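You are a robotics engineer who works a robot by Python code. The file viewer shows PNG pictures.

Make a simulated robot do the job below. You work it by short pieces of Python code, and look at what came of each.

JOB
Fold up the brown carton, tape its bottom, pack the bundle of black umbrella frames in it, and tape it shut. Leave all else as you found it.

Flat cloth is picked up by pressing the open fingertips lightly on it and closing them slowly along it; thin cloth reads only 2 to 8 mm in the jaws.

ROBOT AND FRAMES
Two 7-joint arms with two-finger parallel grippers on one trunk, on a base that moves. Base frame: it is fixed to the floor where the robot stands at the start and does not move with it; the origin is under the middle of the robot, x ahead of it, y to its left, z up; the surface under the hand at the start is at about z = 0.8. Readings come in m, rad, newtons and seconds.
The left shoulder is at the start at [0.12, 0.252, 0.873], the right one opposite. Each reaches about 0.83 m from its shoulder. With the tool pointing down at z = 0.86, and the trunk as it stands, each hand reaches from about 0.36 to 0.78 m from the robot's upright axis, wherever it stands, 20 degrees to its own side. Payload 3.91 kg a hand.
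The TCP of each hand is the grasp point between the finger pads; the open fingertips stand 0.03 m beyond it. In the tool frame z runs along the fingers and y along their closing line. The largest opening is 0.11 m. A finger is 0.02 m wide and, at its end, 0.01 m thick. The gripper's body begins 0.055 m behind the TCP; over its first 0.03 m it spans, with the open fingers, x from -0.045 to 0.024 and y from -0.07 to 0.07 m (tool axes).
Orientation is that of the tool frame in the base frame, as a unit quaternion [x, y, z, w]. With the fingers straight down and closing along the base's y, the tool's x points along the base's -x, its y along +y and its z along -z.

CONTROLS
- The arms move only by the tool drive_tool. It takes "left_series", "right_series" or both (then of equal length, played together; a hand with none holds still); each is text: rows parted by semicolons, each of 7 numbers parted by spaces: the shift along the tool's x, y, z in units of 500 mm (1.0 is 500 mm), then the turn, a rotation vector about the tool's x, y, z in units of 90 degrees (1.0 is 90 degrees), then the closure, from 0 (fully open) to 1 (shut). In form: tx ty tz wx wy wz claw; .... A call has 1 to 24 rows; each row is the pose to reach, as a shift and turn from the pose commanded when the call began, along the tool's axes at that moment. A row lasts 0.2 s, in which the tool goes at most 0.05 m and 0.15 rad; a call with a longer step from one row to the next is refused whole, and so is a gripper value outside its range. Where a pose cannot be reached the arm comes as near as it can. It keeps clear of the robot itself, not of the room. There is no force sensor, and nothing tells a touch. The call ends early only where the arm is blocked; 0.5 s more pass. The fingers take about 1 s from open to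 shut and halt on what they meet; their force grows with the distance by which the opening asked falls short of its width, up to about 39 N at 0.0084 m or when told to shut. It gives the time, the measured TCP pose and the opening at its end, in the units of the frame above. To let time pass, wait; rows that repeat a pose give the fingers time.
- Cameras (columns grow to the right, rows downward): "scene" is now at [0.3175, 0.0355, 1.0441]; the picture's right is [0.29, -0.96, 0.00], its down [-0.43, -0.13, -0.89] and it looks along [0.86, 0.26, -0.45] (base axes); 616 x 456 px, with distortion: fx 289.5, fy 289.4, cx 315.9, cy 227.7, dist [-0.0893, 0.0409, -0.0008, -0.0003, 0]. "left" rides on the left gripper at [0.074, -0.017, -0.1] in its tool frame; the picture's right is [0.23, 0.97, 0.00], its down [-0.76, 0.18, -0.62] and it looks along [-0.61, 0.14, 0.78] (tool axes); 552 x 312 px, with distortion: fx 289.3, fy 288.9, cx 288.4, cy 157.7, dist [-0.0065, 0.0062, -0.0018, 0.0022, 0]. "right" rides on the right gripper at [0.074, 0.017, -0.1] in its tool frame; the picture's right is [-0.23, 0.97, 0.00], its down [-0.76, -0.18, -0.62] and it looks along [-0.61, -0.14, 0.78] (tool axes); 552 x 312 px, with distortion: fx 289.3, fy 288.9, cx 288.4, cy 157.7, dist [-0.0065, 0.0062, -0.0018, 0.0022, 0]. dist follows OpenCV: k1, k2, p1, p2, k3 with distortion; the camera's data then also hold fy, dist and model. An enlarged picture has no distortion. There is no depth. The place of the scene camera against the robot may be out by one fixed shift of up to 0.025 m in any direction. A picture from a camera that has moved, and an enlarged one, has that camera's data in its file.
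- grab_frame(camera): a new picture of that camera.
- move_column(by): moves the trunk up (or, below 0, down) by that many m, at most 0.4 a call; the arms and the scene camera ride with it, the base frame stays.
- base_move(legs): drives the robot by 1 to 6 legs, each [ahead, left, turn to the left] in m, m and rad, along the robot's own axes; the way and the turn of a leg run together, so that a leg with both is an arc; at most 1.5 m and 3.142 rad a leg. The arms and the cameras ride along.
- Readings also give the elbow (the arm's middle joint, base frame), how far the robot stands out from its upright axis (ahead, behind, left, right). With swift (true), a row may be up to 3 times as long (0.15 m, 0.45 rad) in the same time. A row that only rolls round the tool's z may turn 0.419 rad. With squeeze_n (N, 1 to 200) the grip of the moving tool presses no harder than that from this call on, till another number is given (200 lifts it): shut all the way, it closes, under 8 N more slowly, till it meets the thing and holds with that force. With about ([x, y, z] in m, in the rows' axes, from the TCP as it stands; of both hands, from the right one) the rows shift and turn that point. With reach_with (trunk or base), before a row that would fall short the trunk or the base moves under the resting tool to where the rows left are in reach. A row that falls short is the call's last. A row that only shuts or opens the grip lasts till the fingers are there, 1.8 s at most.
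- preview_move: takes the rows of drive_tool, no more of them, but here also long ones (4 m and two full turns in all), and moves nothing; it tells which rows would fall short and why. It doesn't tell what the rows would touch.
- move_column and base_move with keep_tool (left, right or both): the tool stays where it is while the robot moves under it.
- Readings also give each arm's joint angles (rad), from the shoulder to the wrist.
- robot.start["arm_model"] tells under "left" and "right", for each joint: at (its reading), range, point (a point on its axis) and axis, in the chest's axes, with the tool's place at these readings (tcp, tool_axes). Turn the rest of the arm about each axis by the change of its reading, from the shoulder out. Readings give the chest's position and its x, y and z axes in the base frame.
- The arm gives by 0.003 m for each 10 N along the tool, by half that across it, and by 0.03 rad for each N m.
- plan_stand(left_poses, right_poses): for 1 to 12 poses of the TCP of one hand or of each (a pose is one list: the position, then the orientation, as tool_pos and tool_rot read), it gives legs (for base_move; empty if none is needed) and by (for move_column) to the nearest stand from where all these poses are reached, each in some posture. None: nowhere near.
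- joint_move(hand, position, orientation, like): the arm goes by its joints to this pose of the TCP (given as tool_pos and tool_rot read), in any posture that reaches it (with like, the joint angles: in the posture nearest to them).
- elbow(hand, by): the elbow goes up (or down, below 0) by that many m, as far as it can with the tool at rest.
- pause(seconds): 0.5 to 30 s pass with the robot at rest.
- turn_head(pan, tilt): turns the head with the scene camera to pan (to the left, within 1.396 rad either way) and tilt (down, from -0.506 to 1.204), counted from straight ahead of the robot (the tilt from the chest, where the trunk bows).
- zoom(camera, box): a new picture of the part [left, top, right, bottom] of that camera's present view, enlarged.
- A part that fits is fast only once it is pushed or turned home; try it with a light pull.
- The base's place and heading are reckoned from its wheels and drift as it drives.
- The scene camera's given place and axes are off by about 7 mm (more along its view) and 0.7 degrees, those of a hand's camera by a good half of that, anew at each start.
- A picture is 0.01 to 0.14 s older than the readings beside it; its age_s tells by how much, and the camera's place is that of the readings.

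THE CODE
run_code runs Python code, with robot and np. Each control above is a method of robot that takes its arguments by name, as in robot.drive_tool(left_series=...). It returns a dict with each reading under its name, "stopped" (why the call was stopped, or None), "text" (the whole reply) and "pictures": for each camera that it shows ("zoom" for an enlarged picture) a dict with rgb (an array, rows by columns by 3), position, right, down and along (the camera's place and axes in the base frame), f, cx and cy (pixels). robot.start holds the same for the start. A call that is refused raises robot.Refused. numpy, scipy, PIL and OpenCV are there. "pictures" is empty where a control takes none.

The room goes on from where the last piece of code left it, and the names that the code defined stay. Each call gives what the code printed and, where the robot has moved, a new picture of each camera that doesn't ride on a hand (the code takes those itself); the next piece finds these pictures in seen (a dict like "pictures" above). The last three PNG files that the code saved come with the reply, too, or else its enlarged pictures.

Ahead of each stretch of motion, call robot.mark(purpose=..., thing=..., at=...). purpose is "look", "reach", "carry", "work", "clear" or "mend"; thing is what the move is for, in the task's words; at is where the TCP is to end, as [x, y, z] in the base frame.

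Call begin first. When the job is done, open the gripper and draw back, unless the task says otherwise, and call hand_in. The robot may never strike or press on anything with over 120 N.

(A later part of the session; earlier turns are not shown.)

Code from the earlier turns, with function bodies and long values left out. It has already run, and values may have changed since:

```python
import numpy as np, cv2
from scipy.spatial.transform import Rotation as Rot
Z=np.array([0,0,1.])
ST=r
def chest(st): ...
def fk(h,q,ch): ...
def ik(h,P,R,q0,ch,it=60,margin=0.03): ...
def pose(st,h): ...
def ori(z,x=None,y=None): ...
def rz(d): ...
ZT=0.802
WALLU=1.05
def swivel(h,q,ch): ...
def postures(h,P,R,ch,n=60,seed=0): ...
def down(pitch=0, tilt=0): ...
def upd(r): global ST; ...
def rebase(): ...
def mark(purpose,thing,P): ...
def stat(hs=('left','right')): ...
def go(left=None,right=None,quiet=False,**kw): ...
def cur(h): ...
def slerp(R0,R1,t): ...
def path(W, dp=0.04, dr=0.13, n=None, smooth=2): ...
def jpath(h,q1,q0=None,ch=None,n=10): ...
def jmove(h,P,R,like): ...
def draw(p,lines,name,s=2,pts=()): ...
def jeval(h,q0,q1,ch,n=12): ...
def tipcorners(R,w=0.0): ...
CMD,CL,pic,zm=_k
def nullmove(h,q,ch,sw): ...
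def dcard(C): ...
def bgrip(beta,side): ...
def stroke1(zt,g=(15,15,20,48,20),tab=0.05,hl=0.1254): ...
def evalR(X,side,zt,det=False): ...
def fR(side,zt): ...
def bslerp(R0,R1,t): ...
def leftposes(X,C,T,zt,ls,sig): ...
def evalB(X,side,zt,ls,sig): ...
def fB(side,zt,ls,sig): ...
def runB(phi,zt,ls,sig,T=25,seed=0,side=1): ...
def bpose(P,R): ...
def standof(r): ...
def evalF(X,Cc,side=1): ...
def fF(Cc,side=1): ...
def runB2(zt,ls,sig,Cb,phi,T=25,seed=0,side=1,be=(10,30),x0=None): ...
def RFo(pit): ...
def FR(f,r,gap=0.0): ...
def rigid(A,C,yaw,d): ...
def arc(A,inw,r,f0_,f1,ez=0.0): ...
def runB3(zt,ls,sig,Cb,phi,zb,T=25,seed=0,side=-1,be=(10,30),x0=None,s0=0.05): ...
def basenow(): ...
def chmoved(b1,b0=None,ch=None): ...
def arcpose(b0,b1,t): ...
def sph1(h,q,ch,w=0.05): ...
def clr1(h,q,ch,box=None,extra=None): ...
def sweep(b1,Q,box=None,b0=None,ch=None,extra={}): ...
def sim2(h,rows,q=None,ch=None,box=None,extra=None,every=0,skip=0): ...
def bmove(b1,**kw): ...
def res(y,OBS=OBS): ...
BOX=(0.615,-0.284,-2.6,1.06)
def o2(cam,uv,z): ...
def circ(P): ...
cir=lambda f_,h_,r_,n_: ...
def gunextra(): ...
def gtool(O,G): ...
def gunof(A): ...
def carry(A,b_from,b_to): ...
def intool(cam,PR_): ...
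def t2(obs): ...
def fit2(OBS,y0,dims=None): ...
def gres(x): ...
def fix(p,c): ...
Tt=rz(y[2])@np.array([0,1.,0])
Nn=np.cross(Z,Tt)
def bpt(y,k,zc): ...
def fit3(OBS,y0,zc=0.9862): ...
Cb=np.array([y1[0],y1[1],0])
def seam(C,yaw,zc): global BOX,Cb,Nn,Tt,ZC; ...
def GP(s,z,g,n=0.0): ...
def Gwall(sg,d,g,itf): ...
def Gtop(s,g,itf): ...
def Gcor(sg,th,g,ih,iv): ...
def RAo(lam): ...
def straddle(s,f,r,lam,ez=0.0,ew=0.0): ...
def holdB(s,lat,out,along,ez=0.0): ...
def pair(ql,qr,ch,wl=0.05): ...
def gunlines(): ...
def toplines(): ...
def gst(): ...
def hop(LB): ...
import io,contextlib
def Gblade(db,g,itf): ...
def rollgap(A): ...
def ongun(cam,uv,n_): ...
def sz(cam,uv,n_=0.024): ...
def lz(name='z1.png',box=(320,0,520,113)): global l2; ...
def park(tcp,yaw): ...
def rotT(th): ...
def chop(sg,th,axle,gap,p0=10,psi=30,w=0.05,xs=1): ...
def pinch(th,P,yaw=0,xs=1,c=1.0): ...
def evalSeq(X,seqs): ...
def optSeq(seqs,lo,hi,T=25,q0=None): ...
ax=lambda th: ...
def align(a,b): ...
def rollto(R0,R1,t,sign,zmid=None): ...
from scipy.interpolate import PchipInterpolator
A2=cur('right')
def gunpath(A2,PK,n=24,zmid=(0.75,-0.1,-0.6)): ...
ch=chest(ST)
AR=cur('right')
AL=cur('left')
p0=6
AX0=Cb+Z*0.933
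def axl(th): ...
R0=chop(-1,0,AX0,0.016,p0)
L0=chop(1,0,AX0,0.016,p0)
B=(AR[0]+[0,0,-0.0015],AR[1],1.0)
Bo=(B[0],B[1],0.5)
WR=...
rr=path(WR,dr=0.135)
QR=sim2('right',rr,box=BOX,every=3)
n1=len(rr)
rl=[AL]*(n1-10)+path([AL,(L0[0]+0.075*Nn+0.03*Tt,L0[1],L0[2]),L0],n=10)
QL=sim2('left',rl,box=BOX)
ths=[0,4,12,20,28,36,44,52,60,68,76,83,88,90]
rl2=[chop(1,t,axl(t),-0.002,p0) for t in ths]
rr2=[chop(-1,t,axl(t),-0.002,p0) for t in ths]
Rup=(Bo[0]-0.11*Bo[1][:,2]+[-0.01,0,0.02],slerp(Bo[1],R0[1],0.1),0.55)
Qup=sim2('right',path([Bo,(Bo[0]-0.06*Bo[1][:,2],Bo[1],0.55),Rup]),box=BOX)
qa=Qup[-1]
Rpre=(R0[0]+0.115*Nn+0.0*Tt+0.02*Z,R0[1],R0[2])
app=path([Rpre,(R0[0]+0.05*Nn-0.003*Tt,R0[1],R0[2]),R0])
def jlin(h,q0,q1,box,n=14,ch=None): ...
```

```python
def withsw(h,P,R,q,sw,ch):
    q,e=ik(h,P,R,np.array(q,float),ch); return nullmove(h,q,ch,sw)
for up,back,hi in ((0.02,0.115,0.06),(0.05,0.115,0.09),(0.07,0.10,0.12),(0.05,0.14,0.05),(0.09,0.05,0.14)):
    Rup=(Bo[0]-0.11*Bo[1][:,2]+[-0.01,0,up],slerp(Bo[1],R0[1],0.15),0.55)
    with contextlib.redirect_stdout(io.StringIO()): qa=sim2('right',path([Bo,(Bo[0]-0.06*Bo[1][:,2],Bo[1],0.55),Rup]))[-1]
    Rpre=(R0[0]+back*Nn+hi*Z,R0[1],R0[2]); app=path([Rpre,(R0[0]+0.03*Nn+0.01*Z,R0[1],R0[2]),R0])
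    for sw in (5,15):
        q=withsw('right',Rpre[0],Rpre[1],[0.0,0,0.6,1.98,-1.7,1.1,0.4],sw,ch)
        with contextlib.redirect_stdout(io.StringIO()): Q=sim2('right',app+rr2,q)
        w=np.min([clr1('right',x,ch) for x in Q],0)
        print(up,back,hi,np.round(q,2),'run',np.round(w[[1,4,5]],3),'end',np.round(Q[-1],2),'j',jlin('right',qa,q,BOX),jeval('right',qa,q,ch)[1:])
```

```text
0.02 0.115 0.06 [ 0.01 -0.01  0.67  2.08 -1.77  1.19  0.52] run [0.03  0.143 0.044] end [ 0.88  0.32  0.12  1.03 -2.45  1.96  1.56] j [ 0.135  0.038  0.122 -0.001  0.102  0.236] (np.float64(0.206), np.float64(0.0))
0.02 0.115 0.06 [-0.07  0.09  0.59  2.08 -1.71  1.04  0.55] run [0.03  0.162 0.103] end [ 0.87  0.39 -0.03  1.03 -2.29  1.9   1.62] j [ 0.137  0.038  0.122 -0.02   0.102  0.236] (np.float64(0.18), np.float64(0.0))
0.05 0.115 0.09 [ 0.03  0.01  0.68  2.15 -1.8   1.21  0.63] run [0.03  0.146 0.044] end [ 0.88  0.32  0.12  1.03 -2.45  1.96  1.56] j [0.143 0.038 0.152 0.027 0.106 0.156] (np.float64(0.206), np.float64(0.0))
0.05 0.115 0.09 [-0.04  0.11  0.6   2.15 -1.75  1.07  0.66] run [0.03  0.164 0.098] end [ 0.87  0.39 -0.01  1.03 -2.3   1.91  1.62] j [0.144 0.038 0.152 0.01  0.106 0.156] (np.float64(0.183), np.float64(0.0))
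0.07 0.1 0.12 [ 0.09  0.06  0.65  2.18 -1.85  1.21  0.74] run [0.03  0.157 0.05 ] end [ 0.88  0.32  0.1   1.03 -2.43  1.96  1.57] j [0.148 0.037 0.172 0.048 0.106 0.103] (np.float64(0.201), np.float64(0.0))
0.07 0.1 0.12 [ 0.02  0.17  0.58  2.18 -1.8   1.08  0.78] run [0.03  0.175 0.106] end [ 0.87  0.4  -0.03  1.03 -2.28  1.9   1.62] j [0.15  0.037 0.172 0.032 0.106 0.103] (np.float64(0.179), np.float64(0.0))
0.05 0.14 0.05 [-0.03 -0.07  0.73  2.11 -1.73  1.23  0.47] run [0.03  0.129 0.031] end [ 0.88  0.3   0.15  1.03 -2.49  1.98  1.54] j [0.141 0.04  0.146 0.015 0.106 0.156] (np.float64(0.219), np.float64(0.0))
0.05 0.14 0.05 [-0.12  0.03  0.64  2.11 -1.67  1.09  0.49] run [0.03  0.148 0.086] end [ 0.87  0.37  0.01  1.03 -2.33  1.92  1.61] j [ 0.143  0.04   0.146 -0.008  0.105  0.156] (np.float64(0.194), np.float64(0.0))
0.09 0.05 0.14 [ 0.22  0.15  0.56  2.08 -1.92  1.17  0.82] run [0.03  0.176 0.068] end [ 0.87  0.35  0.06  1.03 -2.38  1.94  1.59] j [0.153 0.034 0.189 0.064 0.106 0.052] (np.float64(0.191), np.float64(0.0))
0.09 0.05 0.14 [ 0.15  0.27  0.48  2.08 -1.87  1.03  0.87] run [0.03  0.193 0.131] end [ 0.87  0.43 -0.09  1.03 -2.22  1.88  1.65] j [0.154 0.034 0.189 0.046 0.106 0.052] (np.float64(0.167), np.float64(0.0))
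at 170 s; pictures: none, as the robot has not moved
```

```python
Rup=(Bo[0]-0.11*Bo[1][:,2]+[-0.01,-0.02,0.085],slerp(Bo[1],R0[1],0.22),0.55)
rows=[B,Bo]+path([Bo,(Bo[0]-0.07*Bo[1][:,2],Bo[1],0.5),Rup]); qa=sim2('right',rows,box=BOX)[-1]
Rpre=(R0[0]+0.07*Nn+0.13*Z,R0[1],R0[2]); qpre=withsw('right',Rpre[0],Rpre[1],[0.0,0,0.6,1.98,-1.7,1.1,0.4],16,ch)
print(jlin('right',qa,qpre,BOX),jeval('right',qa,qpre,ch)); jpath('right',qpre,qa,n=6)
mark('clear','tape gun, laid on the bench',Rup[0])
go(right=rows)
c=pic('right','right.png'); s2=zm('scene',[230,200,430,350],'z1.png',2)
```

```text
right n 8 [card wall table box self joint] [0.073 0.239 0.002 0.028 0.104 0.101] err 0.0001 end q [ 0.68 -0.03 -0.93  1.98 -0.22 -1.91  0.48] sw 24
[0.17  0.035 0.185 0.048 0.106 0.101] (array([0.179, 0.033, 0.18 , 0.101]), np.float64(0.177), np.float64(0.0))
0.0 [ 0.494 -0.086  1.016] dev 0.000 [0.19  0.239 0.18  0.101]
0.2 [ 0.581 -0.153  1.078] dev 0.100 [0.188 0.227 0.187 0.415]
0.3 [ 0.615 -0.252  1.146] dev 0.157 [0.249 0.206 0.197 0.461]
0.5 [ 0.6   -0.331  1.197] dev 0.177 [0.325 0.184 0.195 0.466]
0.7 [ 0.569 -0.369  1.206] dev 0.165 [0.388 0.162 0.197 0.443]
0.8 [ 0.544 -0.397  1.157] dev 0.107 [0.455 0.106 0.208 0.419]
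1.0 [ 0.504 -0.454  1.066] dev 0.000 [0.547 0.033 0.193 0.396]
right P [ 0.4937 -0.0844  1.0176] err mm [-0.   1.4  1.2] deg [0.2 0.2 0.3] w 0.0504 q [ 0.69 -0.04 -0.93  1.98 -0.22 -1.91  0.48] sw 24 clr [0.19  0.24  0.178 0.096]
t 173.3 chest [ 0.0632 -0.0885  1.2567] out [0.455, 0.28, 0.596, 0.317]
at 173 s; pictures: scene, right.png, z1.png
```

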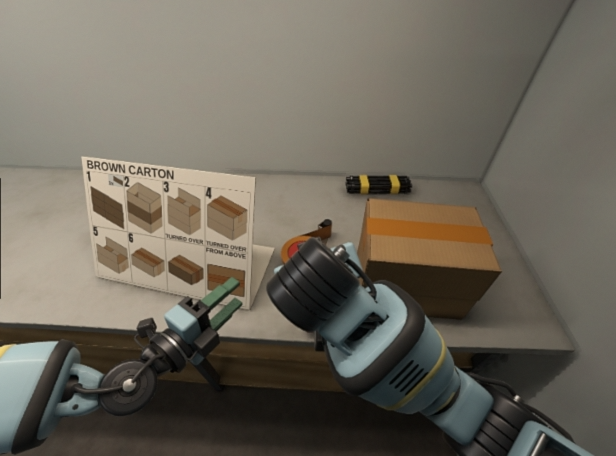

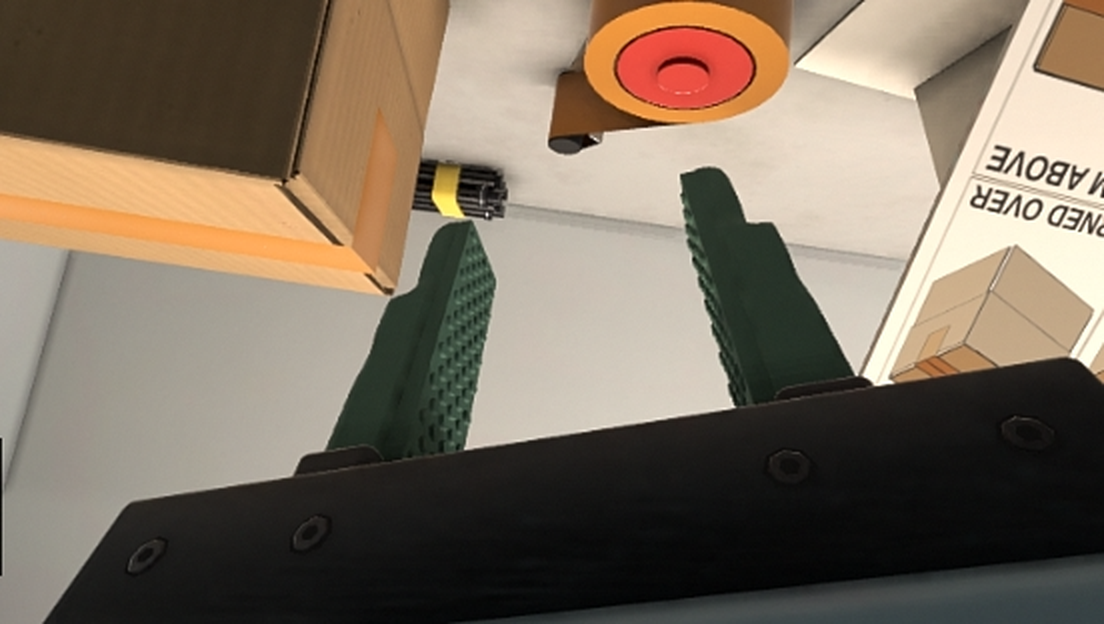

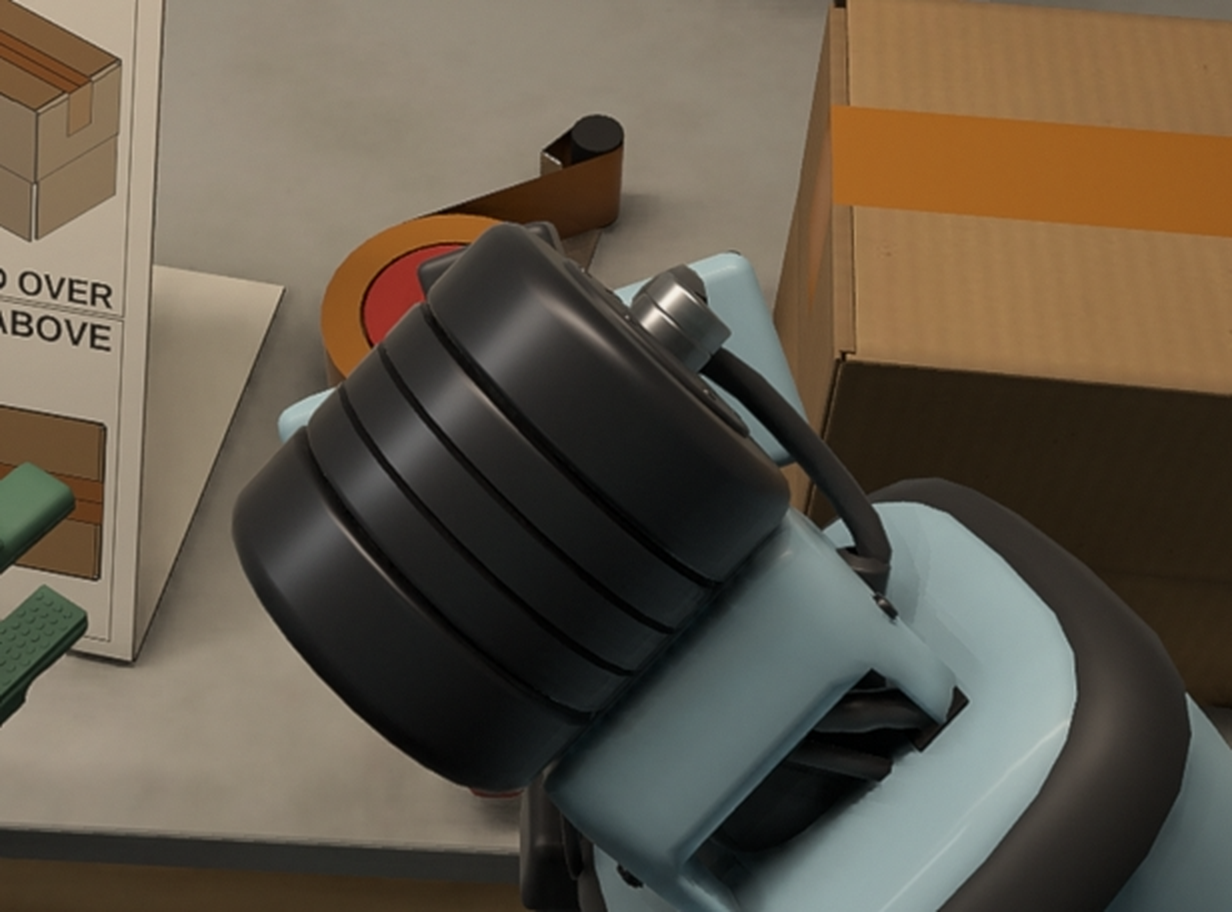

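```python
a=pic('scene'); print('wall',o2(a,(1147,699),0.802),o2(a,(965,361),0.802))
Rpre=(R0[0]+0.07*Nn+0.13*Z+0.012*Tt,R0[1],R0[2]); qpre=withsw('right',Rpre[0],Rpre[1],qpre,17,ch)
mark('reach','right end wall of the carton',R0[0])
r=jmove('right',Rpre[0],Rpre[1],qpre); print(np.round(qpre,2))
c=pic('right','right.png')
```

```text
wall [ 0.4495 -0.6287  0.802 ] [ 1.0535 -0.6491  0.802 ]
STOPPED stopped (right hand): the arm was blocked; the commanded pose is now the measured one
right P [ 0.5511 -0.4442  1.0244] err mm [ 45.9  -2.  -41.3] deg [ 40.5   3.8 -33.2] w 0.0504 q [ 0.09  0.82 -0.31  2.1  -0.64 -0.69  0.54] sw 58 clr [ 0.451 -0.021  0.135  0.408]
t 176.0 chest [ 0.063  -0.0879  1.2568] out [0.512, 0.28, 0.596, 0.568]
[ 0.07  0.25  0.47  2.14 -1.87  0.99  0.87]
at 176 s; pictures: scene, right.png
```

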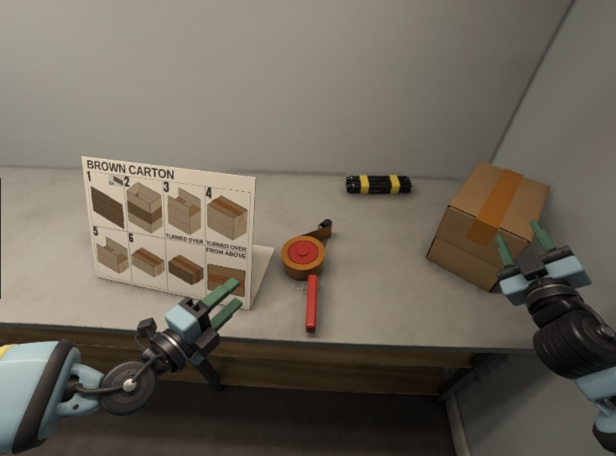

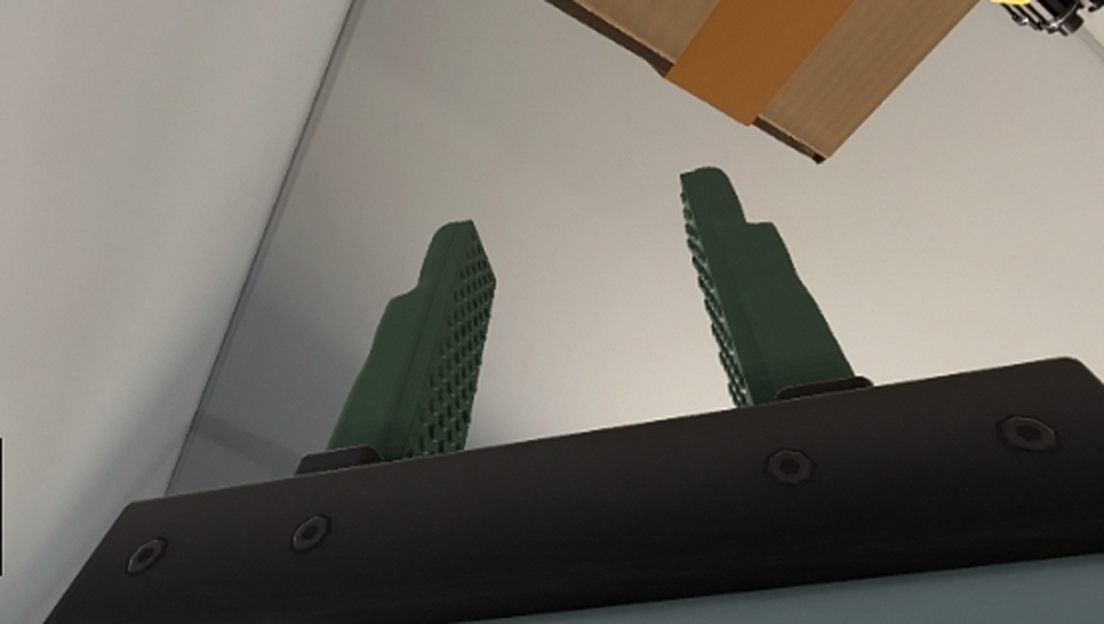

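```python
print(r['text']); CMD['right']=pose(ST,'right')
q=np.array(ST['right_joint angles']); ch=chest(ST)
for sw in (58,45,30,20):
    q2=nullmove('right',q,ch,sw); print(sw,np.round(q2,2),np.round(fk('right',q2,ch)[2][3],3),np.round(clr1('right',q2,ch),3))
s1=zm('scene',[410,150,590,300],'z1.png',2)
```

```text
time_s: 176.0
left_tool_pos: [0.3894, 0.276, 0.9305]
left_tool_rot: [0.565, 0.509, 0.436, 0.481]
left_gripper_width: 0.0494
left_joint angles: [1.012, 1.042, -1.829, 2.112, -1.079, -0.84, 0.508]
left_elbow: [0.0287, 0.492, 1.1215]
right_tool_pos: [0.686, -0.1745, 1.0244]
right_tool_rot: [-0.389, 0.603, -0.17, 0.676]
right_gripper_width: 0.0504
right_joint angles: [0.093, 0.815, -0.307, 2.105, -0.639, -0.688, 0.538]
right_elbow: [0.3264, -0.4859, 1.0201]
trunk travel left (down, up): [-0.508, 0.007]
robot x, y, heading: [0.1057, -0.0475, 0.42]
stands out: [0.512, 0.28, 0.596, 0.568]
chest position: [0.0939, -0.0537, 1.2568]
chest axes: [[0.9037, 0.4008, -0.1506], [-0.4055, 0.9141, -0.0006], [0.1374, 0.0616, 0.9886]]
head pan, tilt: [0.052, 0.799]
stopped (right hand): the arm was blocked; the commanded pose is now the measured one
58 [ 0.09  0.82 -0.31  2.1  -0.64 -0.69  0.54] [ 0.092 -0.576  1.018] [ 0.455 -0.016  0.137  9.     0.269  0.408]
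45 [ 0.04  0.64 -0.15  2.1  -0.51 -0.58  0.26] [ 0.076 -0.535  0.982] [0.455 0.025 0.137 9.    0.249 0.408]
30 [ 0.02  0.42  0.    2.1  -0.26 -0.49 -0.16] [ 0.068 -0.476  0.949] [0.455 0.084 0.137 9.    0.207 0.408]
20 [ 0.03  0.27  0.1   2.1  -0.03 -0.47 -0.51] [ 0.069 -0.432  0.933] [0.455 0.127 0.137 9.    0.176 0.408]
at 176 s; pictures: z1.png
```

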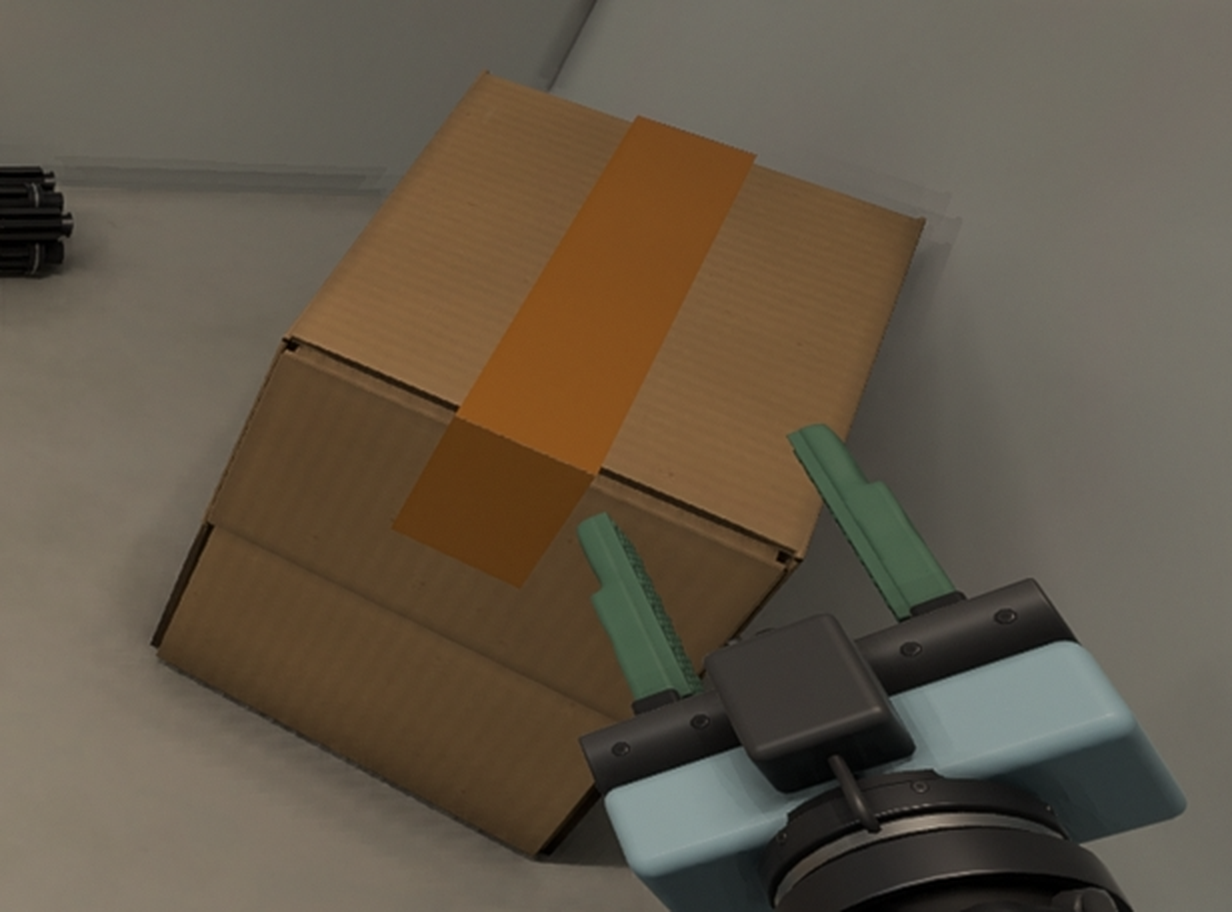

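```python
mark('mend','right elbow, off the side wall',CMD['right'][0])
r=upd(robot.elbow(hand='right',by=-0.07)); print(r['stopped']); rebase(); stat(('right',))
s1=zm('scene',[410,150,590,300]); c=pic('right'); b=pic('left','left.png')
y=fit3([(s1,'Fc+',(291,343)),(s1,'Fc-',(487,73)),(s1,'Nc+',(797,558)),(s1,'Nc-',(923,221))],[0.75,-0.5,65,90,90,0])
seam(y[:2],y[2],0.9862); print(np.round(toplines()[0],3)); draw(s1,toplines(),'z1.png'); draw(c,toplines(),'right.png')
```

```text
None
right P [ 0.5512 -0.4442  1.0242] err mm [0. 0. 0.] deg [0. 0. 0.] w 0.0504 q [ 0.02  0.45 -0.02  2.1  -0.3  -0.5  -0.1 ] sw 33 clr [0.451 0.07  0.134 0.41 ]
t 177.4 chest [ 0.063  -0.0887  1.2569] out [0.512, 0.28, 0.595, 0.465]
[ 0.7362 -0.5041 53.2258 90.     90.      0.0002] rms 1.3
[[ 0.585 -0.5    0.986]
 [ 0.69  -0.36   0.986]
 [ 0.888 -0.508  0.986]
 [ 0.783 -0.648  0.986]
 [ 0.585 -0.5    0.986]]
at 177 s; pictures: scene, left.png, z1.png, right.png
```

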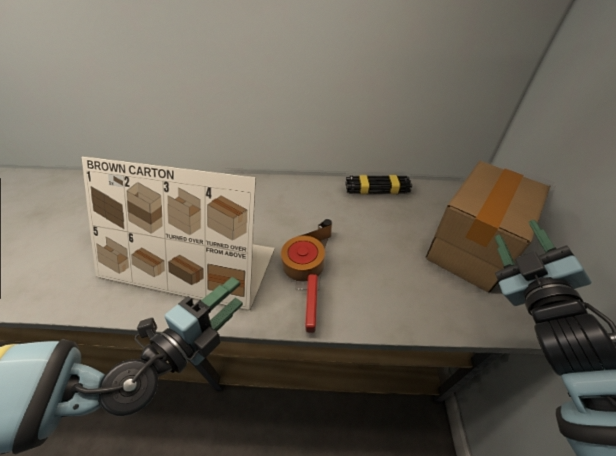

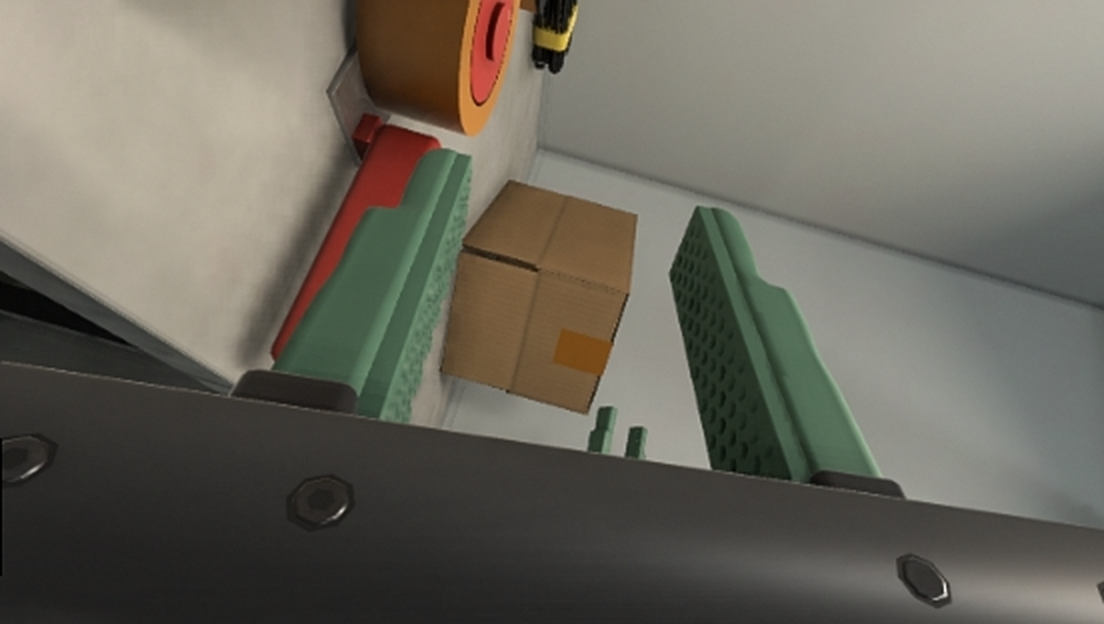

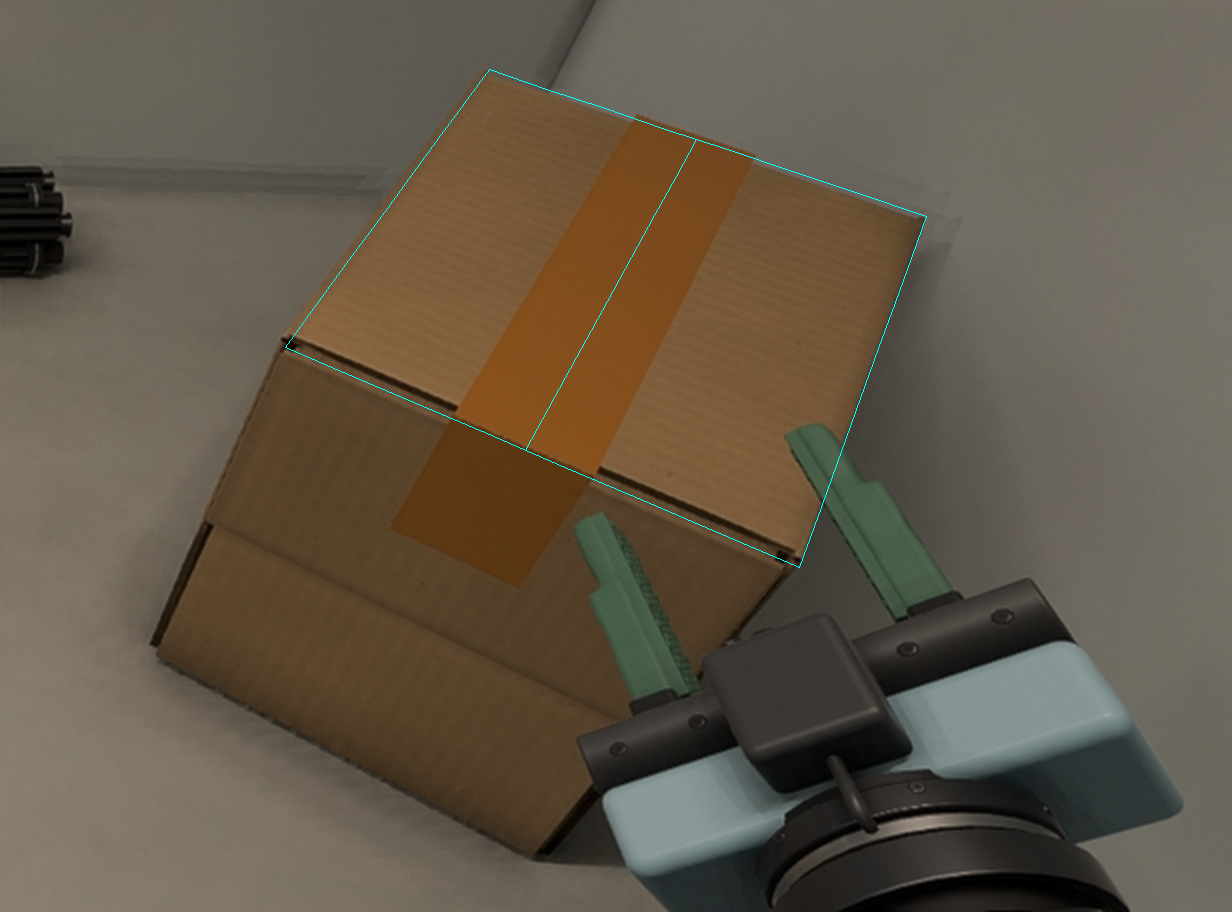

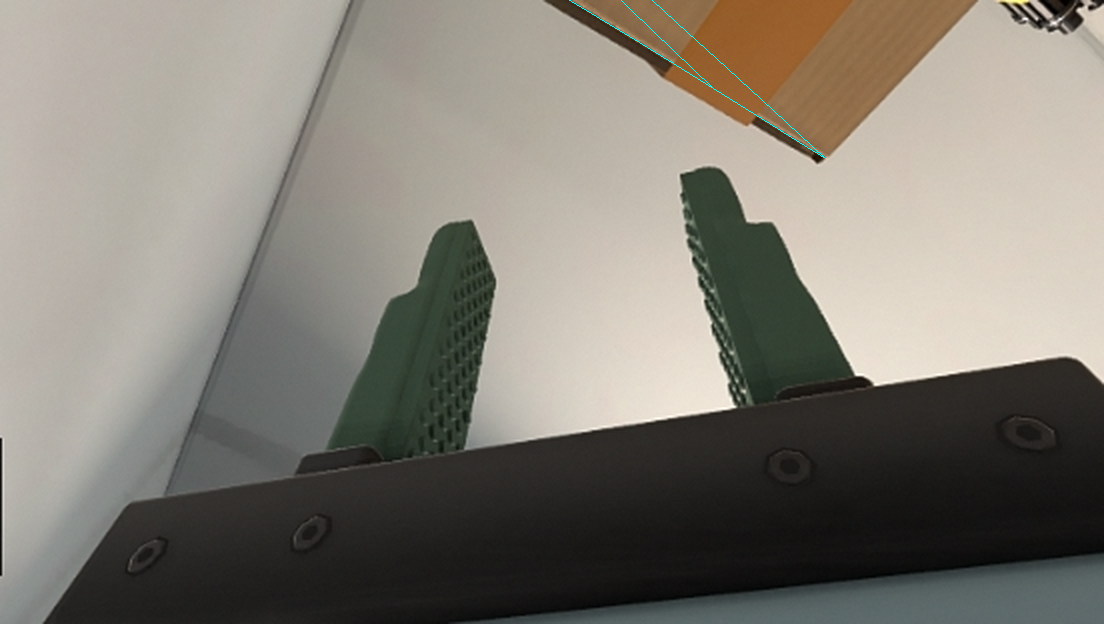

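```python
ch=chest(ST); AR=cur('right'); C0=Cb.copy(); yaw0=y[2]; C1=np.array([0.618,-0.288,0]); yaw1=-3.0
Rd=rz(24)@ori(down(36,0),x=[-1,0,0]); k=tipcorners(Rd,0.11); zt_=0.9885
def DR(t,ez):
    yw=yaw0+(yaw1-yaw0)*t; th=np.radians(yaw1-yaw0); d=(C1-C0); zc_=(d[0]+1j*d[1])*(np.exp(1j*th*t)-1)/(np.exp(1j*th)-1)
    tip=C0+[zc_.real,zc_.imag,0]+rz(yw)@[0,0.035,0]+Z*(zt_-k[:,2].min()+ez); R=rz(yw-yaw0)@Rd; return (tip-0.03*R[:,2],R,0.0)
r1=path([AR,(AR[0]+[0.04,-0.01,0.05],slerp(AR[1],Rd,0.5),0.2),DR(0,0.035),DR(0,0.008)],dp=0.035)+[DR(0,-0.002)]
r2=[DR(t,-0.002) for t in (0.03,0.1,0.2,0.3,0.4,0.5,0.6,0.7,0.8,0.9,0.97,1)]
Q1=sim2('right',r1,box=BOX,every=2); Q2=sim2('right',r2,Q1[-1],every=3)
print([np.round(DR(0,0)[0]+DR(0,0)[1]@[0,s*0.06,0.03]-C0,3)@np.stack([Tt,Nn],1) for s in (-1,1)])
ql=np.array(ST['left_joint angles']); print(min(pair(ql,q,ch)[0] for q in Q2))
```

```text
0 [ 0.09  0.55 -0.06  2.14 -0.14 -0.67 -0.09] sw 38 [0.454 0.046 0.157 0.043 0.24  0.376] e 0.0000
2 [ 0.26  0.69 -0.11  2.14  0.2  -0.95 -0.08] sw 44 [0.458 0.009 0.199 0.051 0.283 0.374] e 0.0000
4 [ 0.47  0.75 -0.15  2.02  0.51 -1.15 -0.1 ] sw 45 [ 0.464 -0.005  0.234  0.055  0.314  0.49 ] e 0.0000
6 [ 0.7   0.73 -0.21  1.77  0.74 -1.29 -0.17] sw 42 [0.474 0.001 0.237 0.051 0.334 0.722] e 0.0000
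8 [ 0.93  0.65 -0.28  1.4   0.9  -1.39 -0.29] sw 38 [0.49  0.021 0.222 0.036 0.353 0.615] e 0.0001
10 [ 0.94  0.62 -0.29  1.26  0.92 -1.35 -0.36] sw 37 [0.494 0.031 0.186 0.    0.354 0.653] e 0.0001
right n 11 [card wall table box self joint] [ 0.454 -0.005  0.157  0.     0.24   0.363] err 0.0001 end q [ 0.94  0.62 -0.29  1.26  0.92 -1.35 -0.36] sw 37
0 [ 0.92  0.62 -0.29  1.32  0.89 -1.36 -0.3 ] sw 38 [0.487 0.03  0.186 9.    0.35  0.649] e 0.0000
3 [ 0.76  0.6  -0.32  1.7   0.64 -1.46  0.22] sw 39 [0.421 0.038 0.186 9.    0.316 0.544] e 0.0000
6 [ 0.75  0.44 -0.44  1.87  0.3  -1.69  0.64] sw 35 [0.339 0.086 0.186 9.    0.272 0.318] e 0.0000
9 [ 0.82  0.21 -0.6   1.79  0.   -1.9   0.95] sw 29 [0.252 0.165 0.184 9.    0.227 0.11 ] e 0.0000
right n 12 [card wall table box self joint] [0.222 0.028 0.182 9.    0.214 0.065] err 0.0000 end q [ 0.86  0.12 -0.64  1.71 -0.08 -1.94  1.05] sw 28
[array([-0.0172,  0.0296]), array([ 0.0872, -0.0297])]
0.24
at 177 s; pictures: none, as the robot has not moved
```

```python
def denv(C,r):
    dt=np.hypot(np.maximum(0.447-C[...,0],0),np.maximum(C[...,2]-ZT,0))
    return (dcard(C)-r).min(1),np.minimum((C[...,1]+0.627+0.03*(C[...,0]-0.45)-r).min(1),(WALLU-C[...,0]-r).min(1)),(dt-r).min(1)
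Rd=rz(26)@ori(down(42,0),x=[-1,0,0]); k=tipcorners(Rd,0.11)
r1=path([AR,(AR[0]+[0.05,0.0,0.04],slerp(AR[1],Rd,0.4),0.2),DR(0,0.035),DR(0,0.008)],dp=0.035)+[DR(0,-0.002)]
r2=[DR(t,-0.002) for t in (0.03,0.1,0.2,0.3,0.4,0.5,0.6,0.7,0.8,0.9,0.97,1)]
q=np.array(ST['right_joint angles'])
for sw in (15,5,-3):
    q0=nullmove('right',q,ch,sw); print(sw,fk('right',q0,ch)[2][3]); Q1=sim2('right',r1,q0,box=BOX); Q2=sim2('right',r2,Q1[-1])
```

```text
15 [ 0.0704 -0.4119  0.9274]
right n 10 [card wall table box self joint] [0.451 0.033 0.158 0.    0.177 0.392] err 0.0001 end q [ 0.86  0.4   0.1   1.3   0.7  -1.45 -0.6 ] sw 13
right n 12 [card wall table box self joint] [0.221 0.042 0.187 9.    0.139 0.225] err 0.0000 end q [ 0.64 -0.18 -0.35  1.76 -0.55 -1.75  0.66] sw 1
5 [ 0.0786 -0.3676  0.9207]
right n 10 [card wall table box self joint] [0.451 0.033 0.158 0.    0.139 0.392] err 0.0001 end q [ 0.89  0.23  0.33  1.3   0.48 -1.56 -0.75] sw -3
right n 12 [card wall table box self joint] [0.221 0.042 0.181 9.    0.101 0.03 ] err 0.0000 end q [ 0.59 -0.37 -0.18  1.76 -0.73 -1.62  0.48] sw -15
-3 [ 0.0889 -0.3321  0.9199]
right n 10 [card wall table box self joint] [0.451 0.033 0.158 0.    0.113 0.3  ] err 0.0001 end q [ 0.94  0.13  0.47  1.3   0.33 -1.6  -0.86] sw -14
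right n 12 [card wall table box self joint] [0.221 0.042 0.179 9.    0.1   0.03 ] err 0.0000 end q [ 0.59 -0.37 -0.18  1.76 -0.73 -1.62  0.48] sw -15
at 177 s; pictures: none, as the robot has not moved
```

```python
ez=fk('right',q,ch)[2][3][2]; print(ez)
mark('mend','the carton, back from the side wall',r1[-1][0])
r=upd(robot.elbow(hand='right',by=float(0.929-ez))); rebase(); stat(('right',))
AR=cur('right'); r1=path([AR,(AR[0]+[0.05,0.0,0.04],slerp(AR[1],Rd,0.4),0.2),DR(0,0.035),DR(0,0.008)],dp=0.035)+[DR(0,-0.0015)]
Q1=sim2('right',r1,box=BOX); Q2=sim2('right',r2,Q1[-1])
if min(clr1('right',x,chest(ST))[1] for x in Q1+Q2)>0.025:
    go(right=r1); s1=zm('scene',[410,150,590,300],'z1.png',2); c=pic('right','right.png')
```

```text
0.9524652554810253
right P [ 0.5514 -0.4439  1.0246] err mm [0. 0. 0.] deg [0. 0. 0.] w 0.0504 q [ 0.03  0.27  0.1   2.1  -0.03 -0.46 -0.51] sw 20 clr [0.451 0.122 0.135 0.408]
t 178.3 chest [ 0.0632 -0.0883  1.2568] out [0.512, 0.28, 0.596, 0.411]
right n 10 [card wall table box self joint] [0.451 0.031 0.159 0.001 0.198 0.391] err 0.0001 end q [ 0.85  0.49 -0.02  1.3   0.81 -1.39 -0.53] sw 22
right n 12 [card wall table box self joint] [0.221 0.039 0.181 9.    0.163 0.199] err 0.0000 end q [ 0.69 -0.06 -0.45  1.76 -0.43 -1.81  0.78] sw 10
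right P [ 0.6901 -0.4938  1.0175] err mm [-0.  -1.9  1.5] deg [ 0.3 -0.1 -0. ] w 0.1101 q [ 0.85  0.49 -0.02  1.3   0.82 -1.39 -0.53] sw 22 clr [0.495 0.022 0.218 0.621]
t 180.7 chest [ 0.0624 -0.0881  1.2578] out [0.673, 0.28, 0.596, 0.516]
at 181 s; pictures: scene, z1.png, right.png
```

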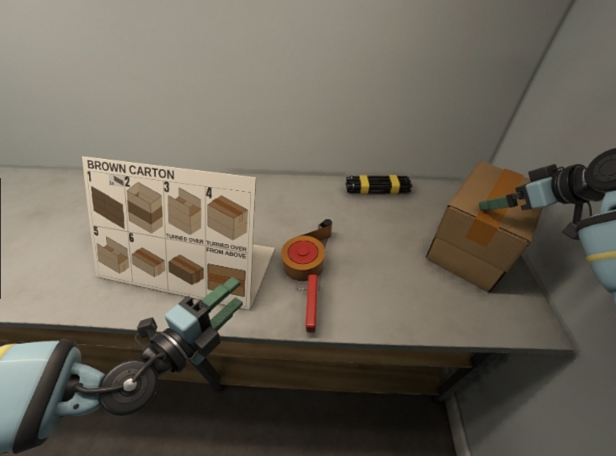

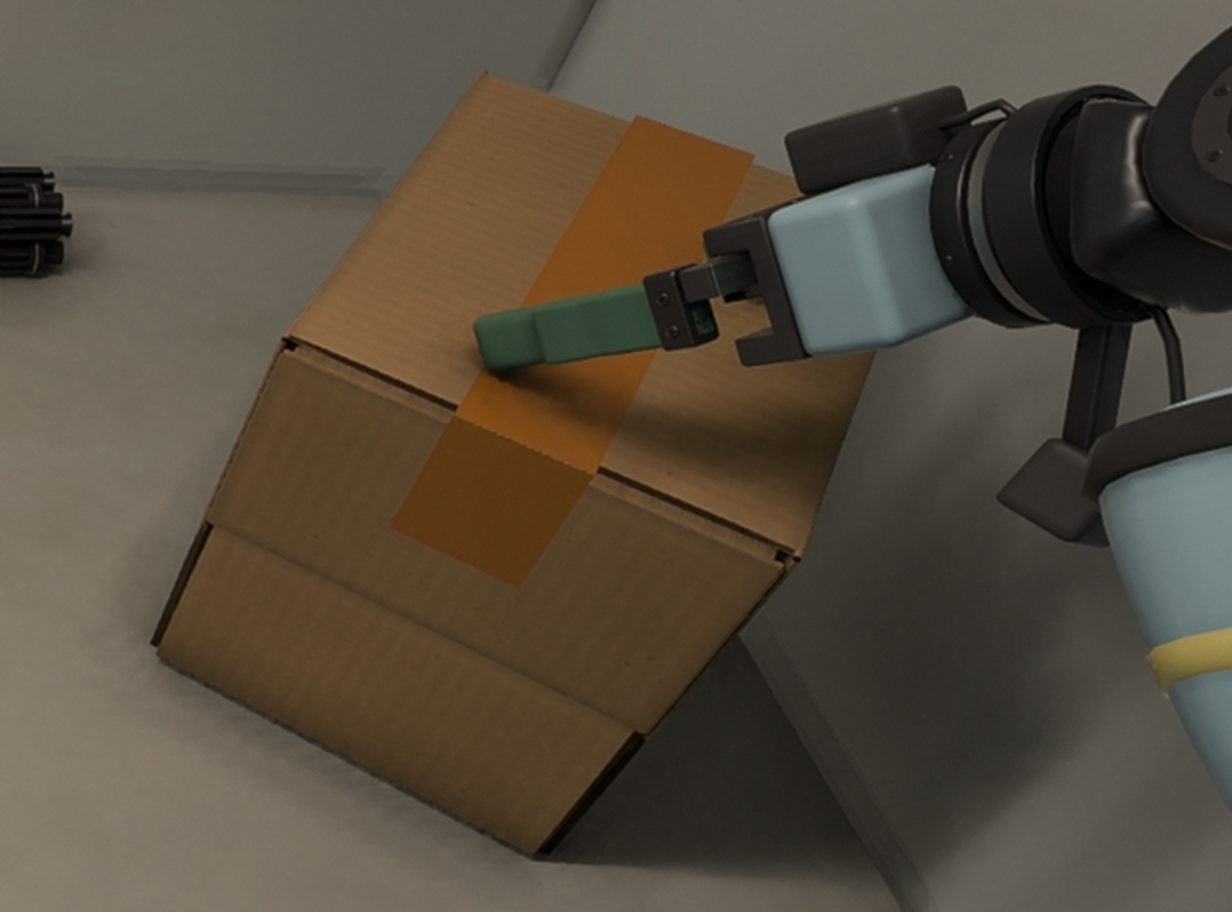

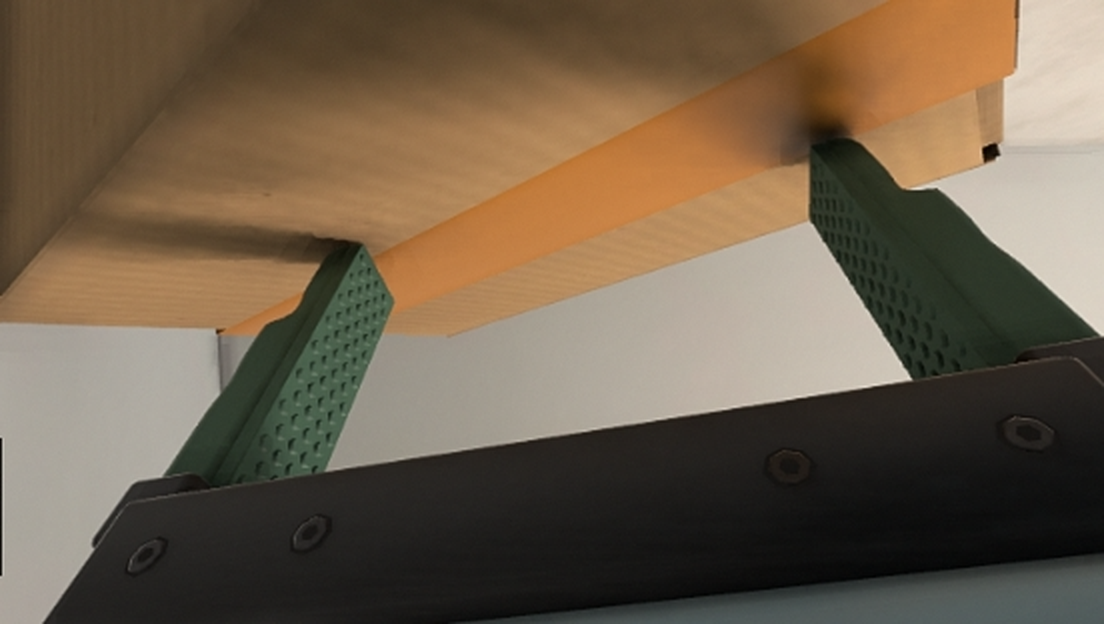

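```python
r2=[DR(t,-0.0025) for t in (0.02,0.08,0.17,0.27,0.37,0.45,0.5)]
mark('mend','the carton, back from the side wall',DR(1,0)[0])
go(right=r2); s1=zm('scene',[380,150,590,320],'z1.png',2); c=pic('right','right.png')
```

```text
right P [ 0.6137 -0.3806  1.0186] err mm [-1.5 -2.2  3.6] deg [ 0.   0.1 -0.3] w 0.1101 q [ 0.59  0.28 -0.13  1.91  0.2  -1.58  0.23] sw 18 clr [0.365 0.125 0.194 0.427]
t 182.4 chest [ 0.0624 -0.0884  1.2579] out [0.572, 0.28, 0.595, 0.402]
at 182 s; pictures: scene, z1.png, right.png
```

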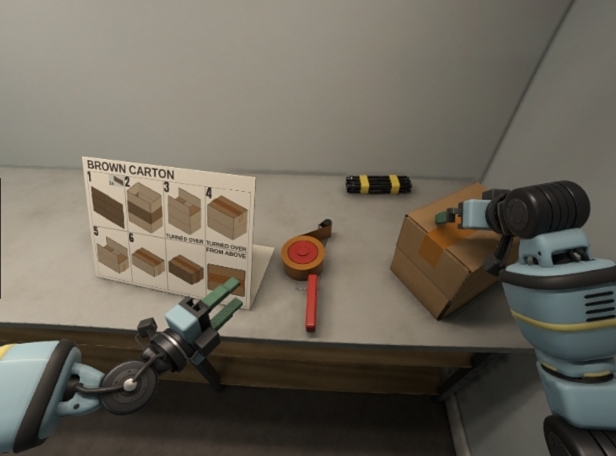

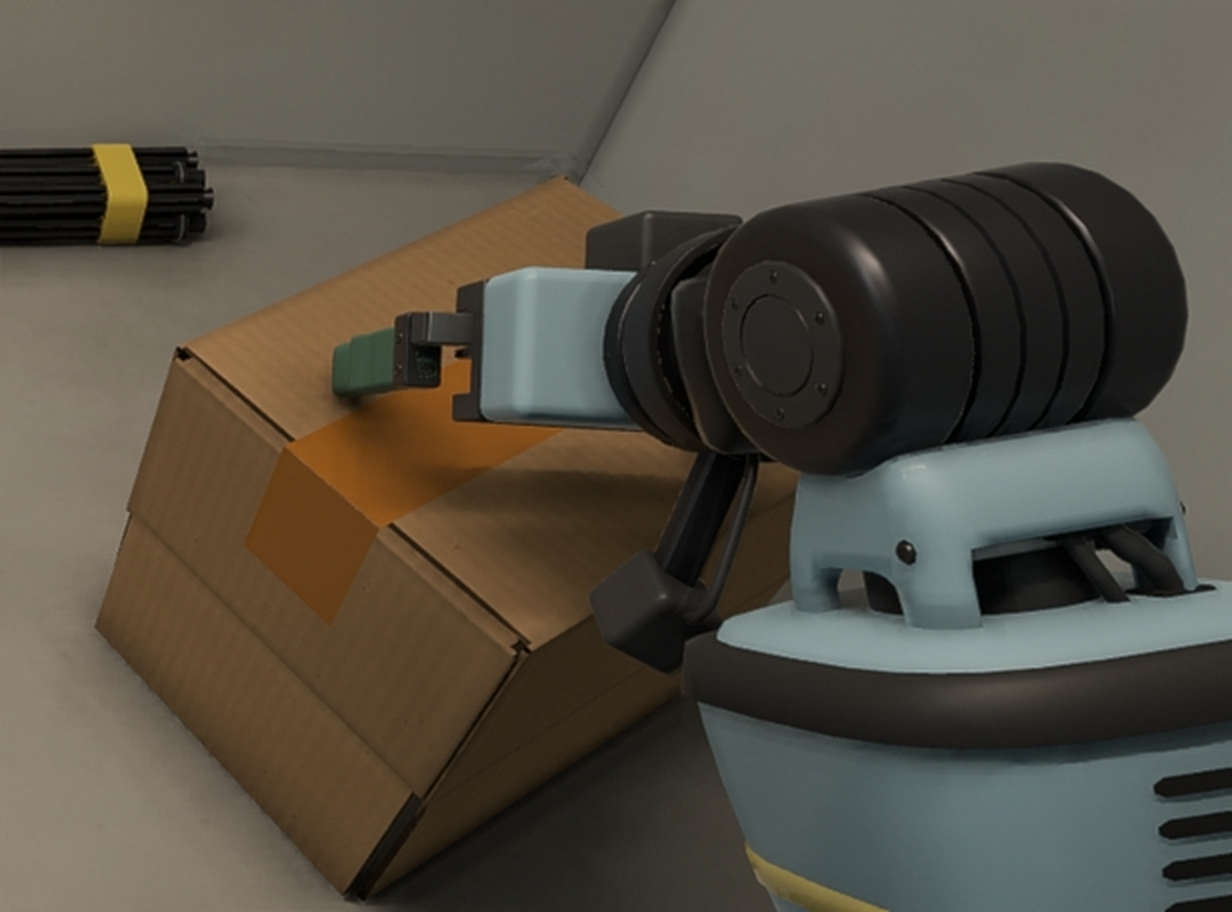

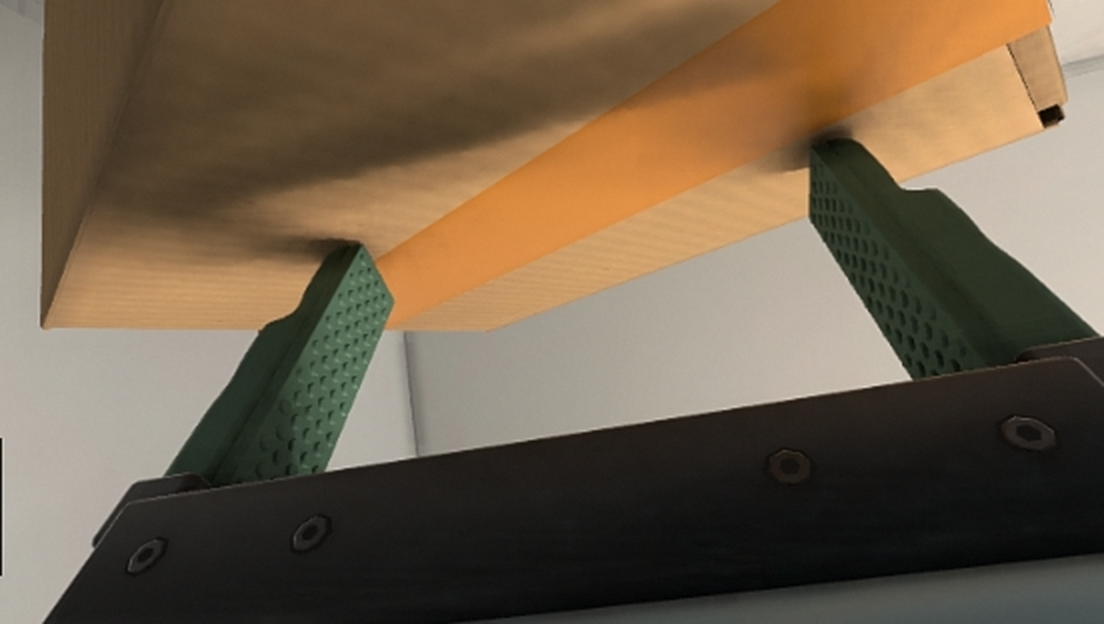

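```python
y=fit3([(s1,'Fc+',(183,352)),(s1,'Fc-',(565,178)),(s1,'Nc+',(523,647))],[0.65,-0.41,28,90,90,0])
AR=cur('right'); Cm=np.array([y[0],y[1],0]); dyaw=-3-y[2]-5; Ce=np.array([0.616,-0.284,0])
def DR2(t):
    th=np.radians(dyaw); d=Ce-Cm; zc_=(d[0]+1j*d[1])*(np.exp(1j*th*t)-1)/(np.exp(1j*th)-1); return rigid(AR,Cm,dyaw*t,[zc_.real,zc_.imag])
r2=[DR2(t) for t in (0.05,0.18,0.35,0.52,0.69,0.84,0.95,1)]; Q=sim2('right',r2)
go(right=r2); s1=zm('scene',[340,170,540,330],'z1.png',2); c=pic('right','right.png'); b=pic('left','left.png')
```

```text
[ 0.6491 -0.4087 32.64   90.     90.     -0.0002] rms 0.8
right n 8 [card wall table box self joint] [0.201 0.129 0.183 9.    0.161 0.156] err 0.0000 end q [ 0.74 -0.15 -0.43  1.61 -0.58 -1.85  0.92] sw 7
right P [ 0.6098 -0.2401  1.0181] err mm [-0.2 -1.2  3.1] deg [-0.1 -0.2  0.2] w 0.1101 q [ 0.74 -0.15 -0.43  1.62 -0.59 -1.86  0.92] sw 7 clr [0.2   0.248 0.18  0.152]
t 184.4 chest [ 0.0627 -0.0883  1.2578] out [0.6, 0.28, 0.595, 0.315]
at 184 s; pictures: scene, z1.png, right.png, left.png
```

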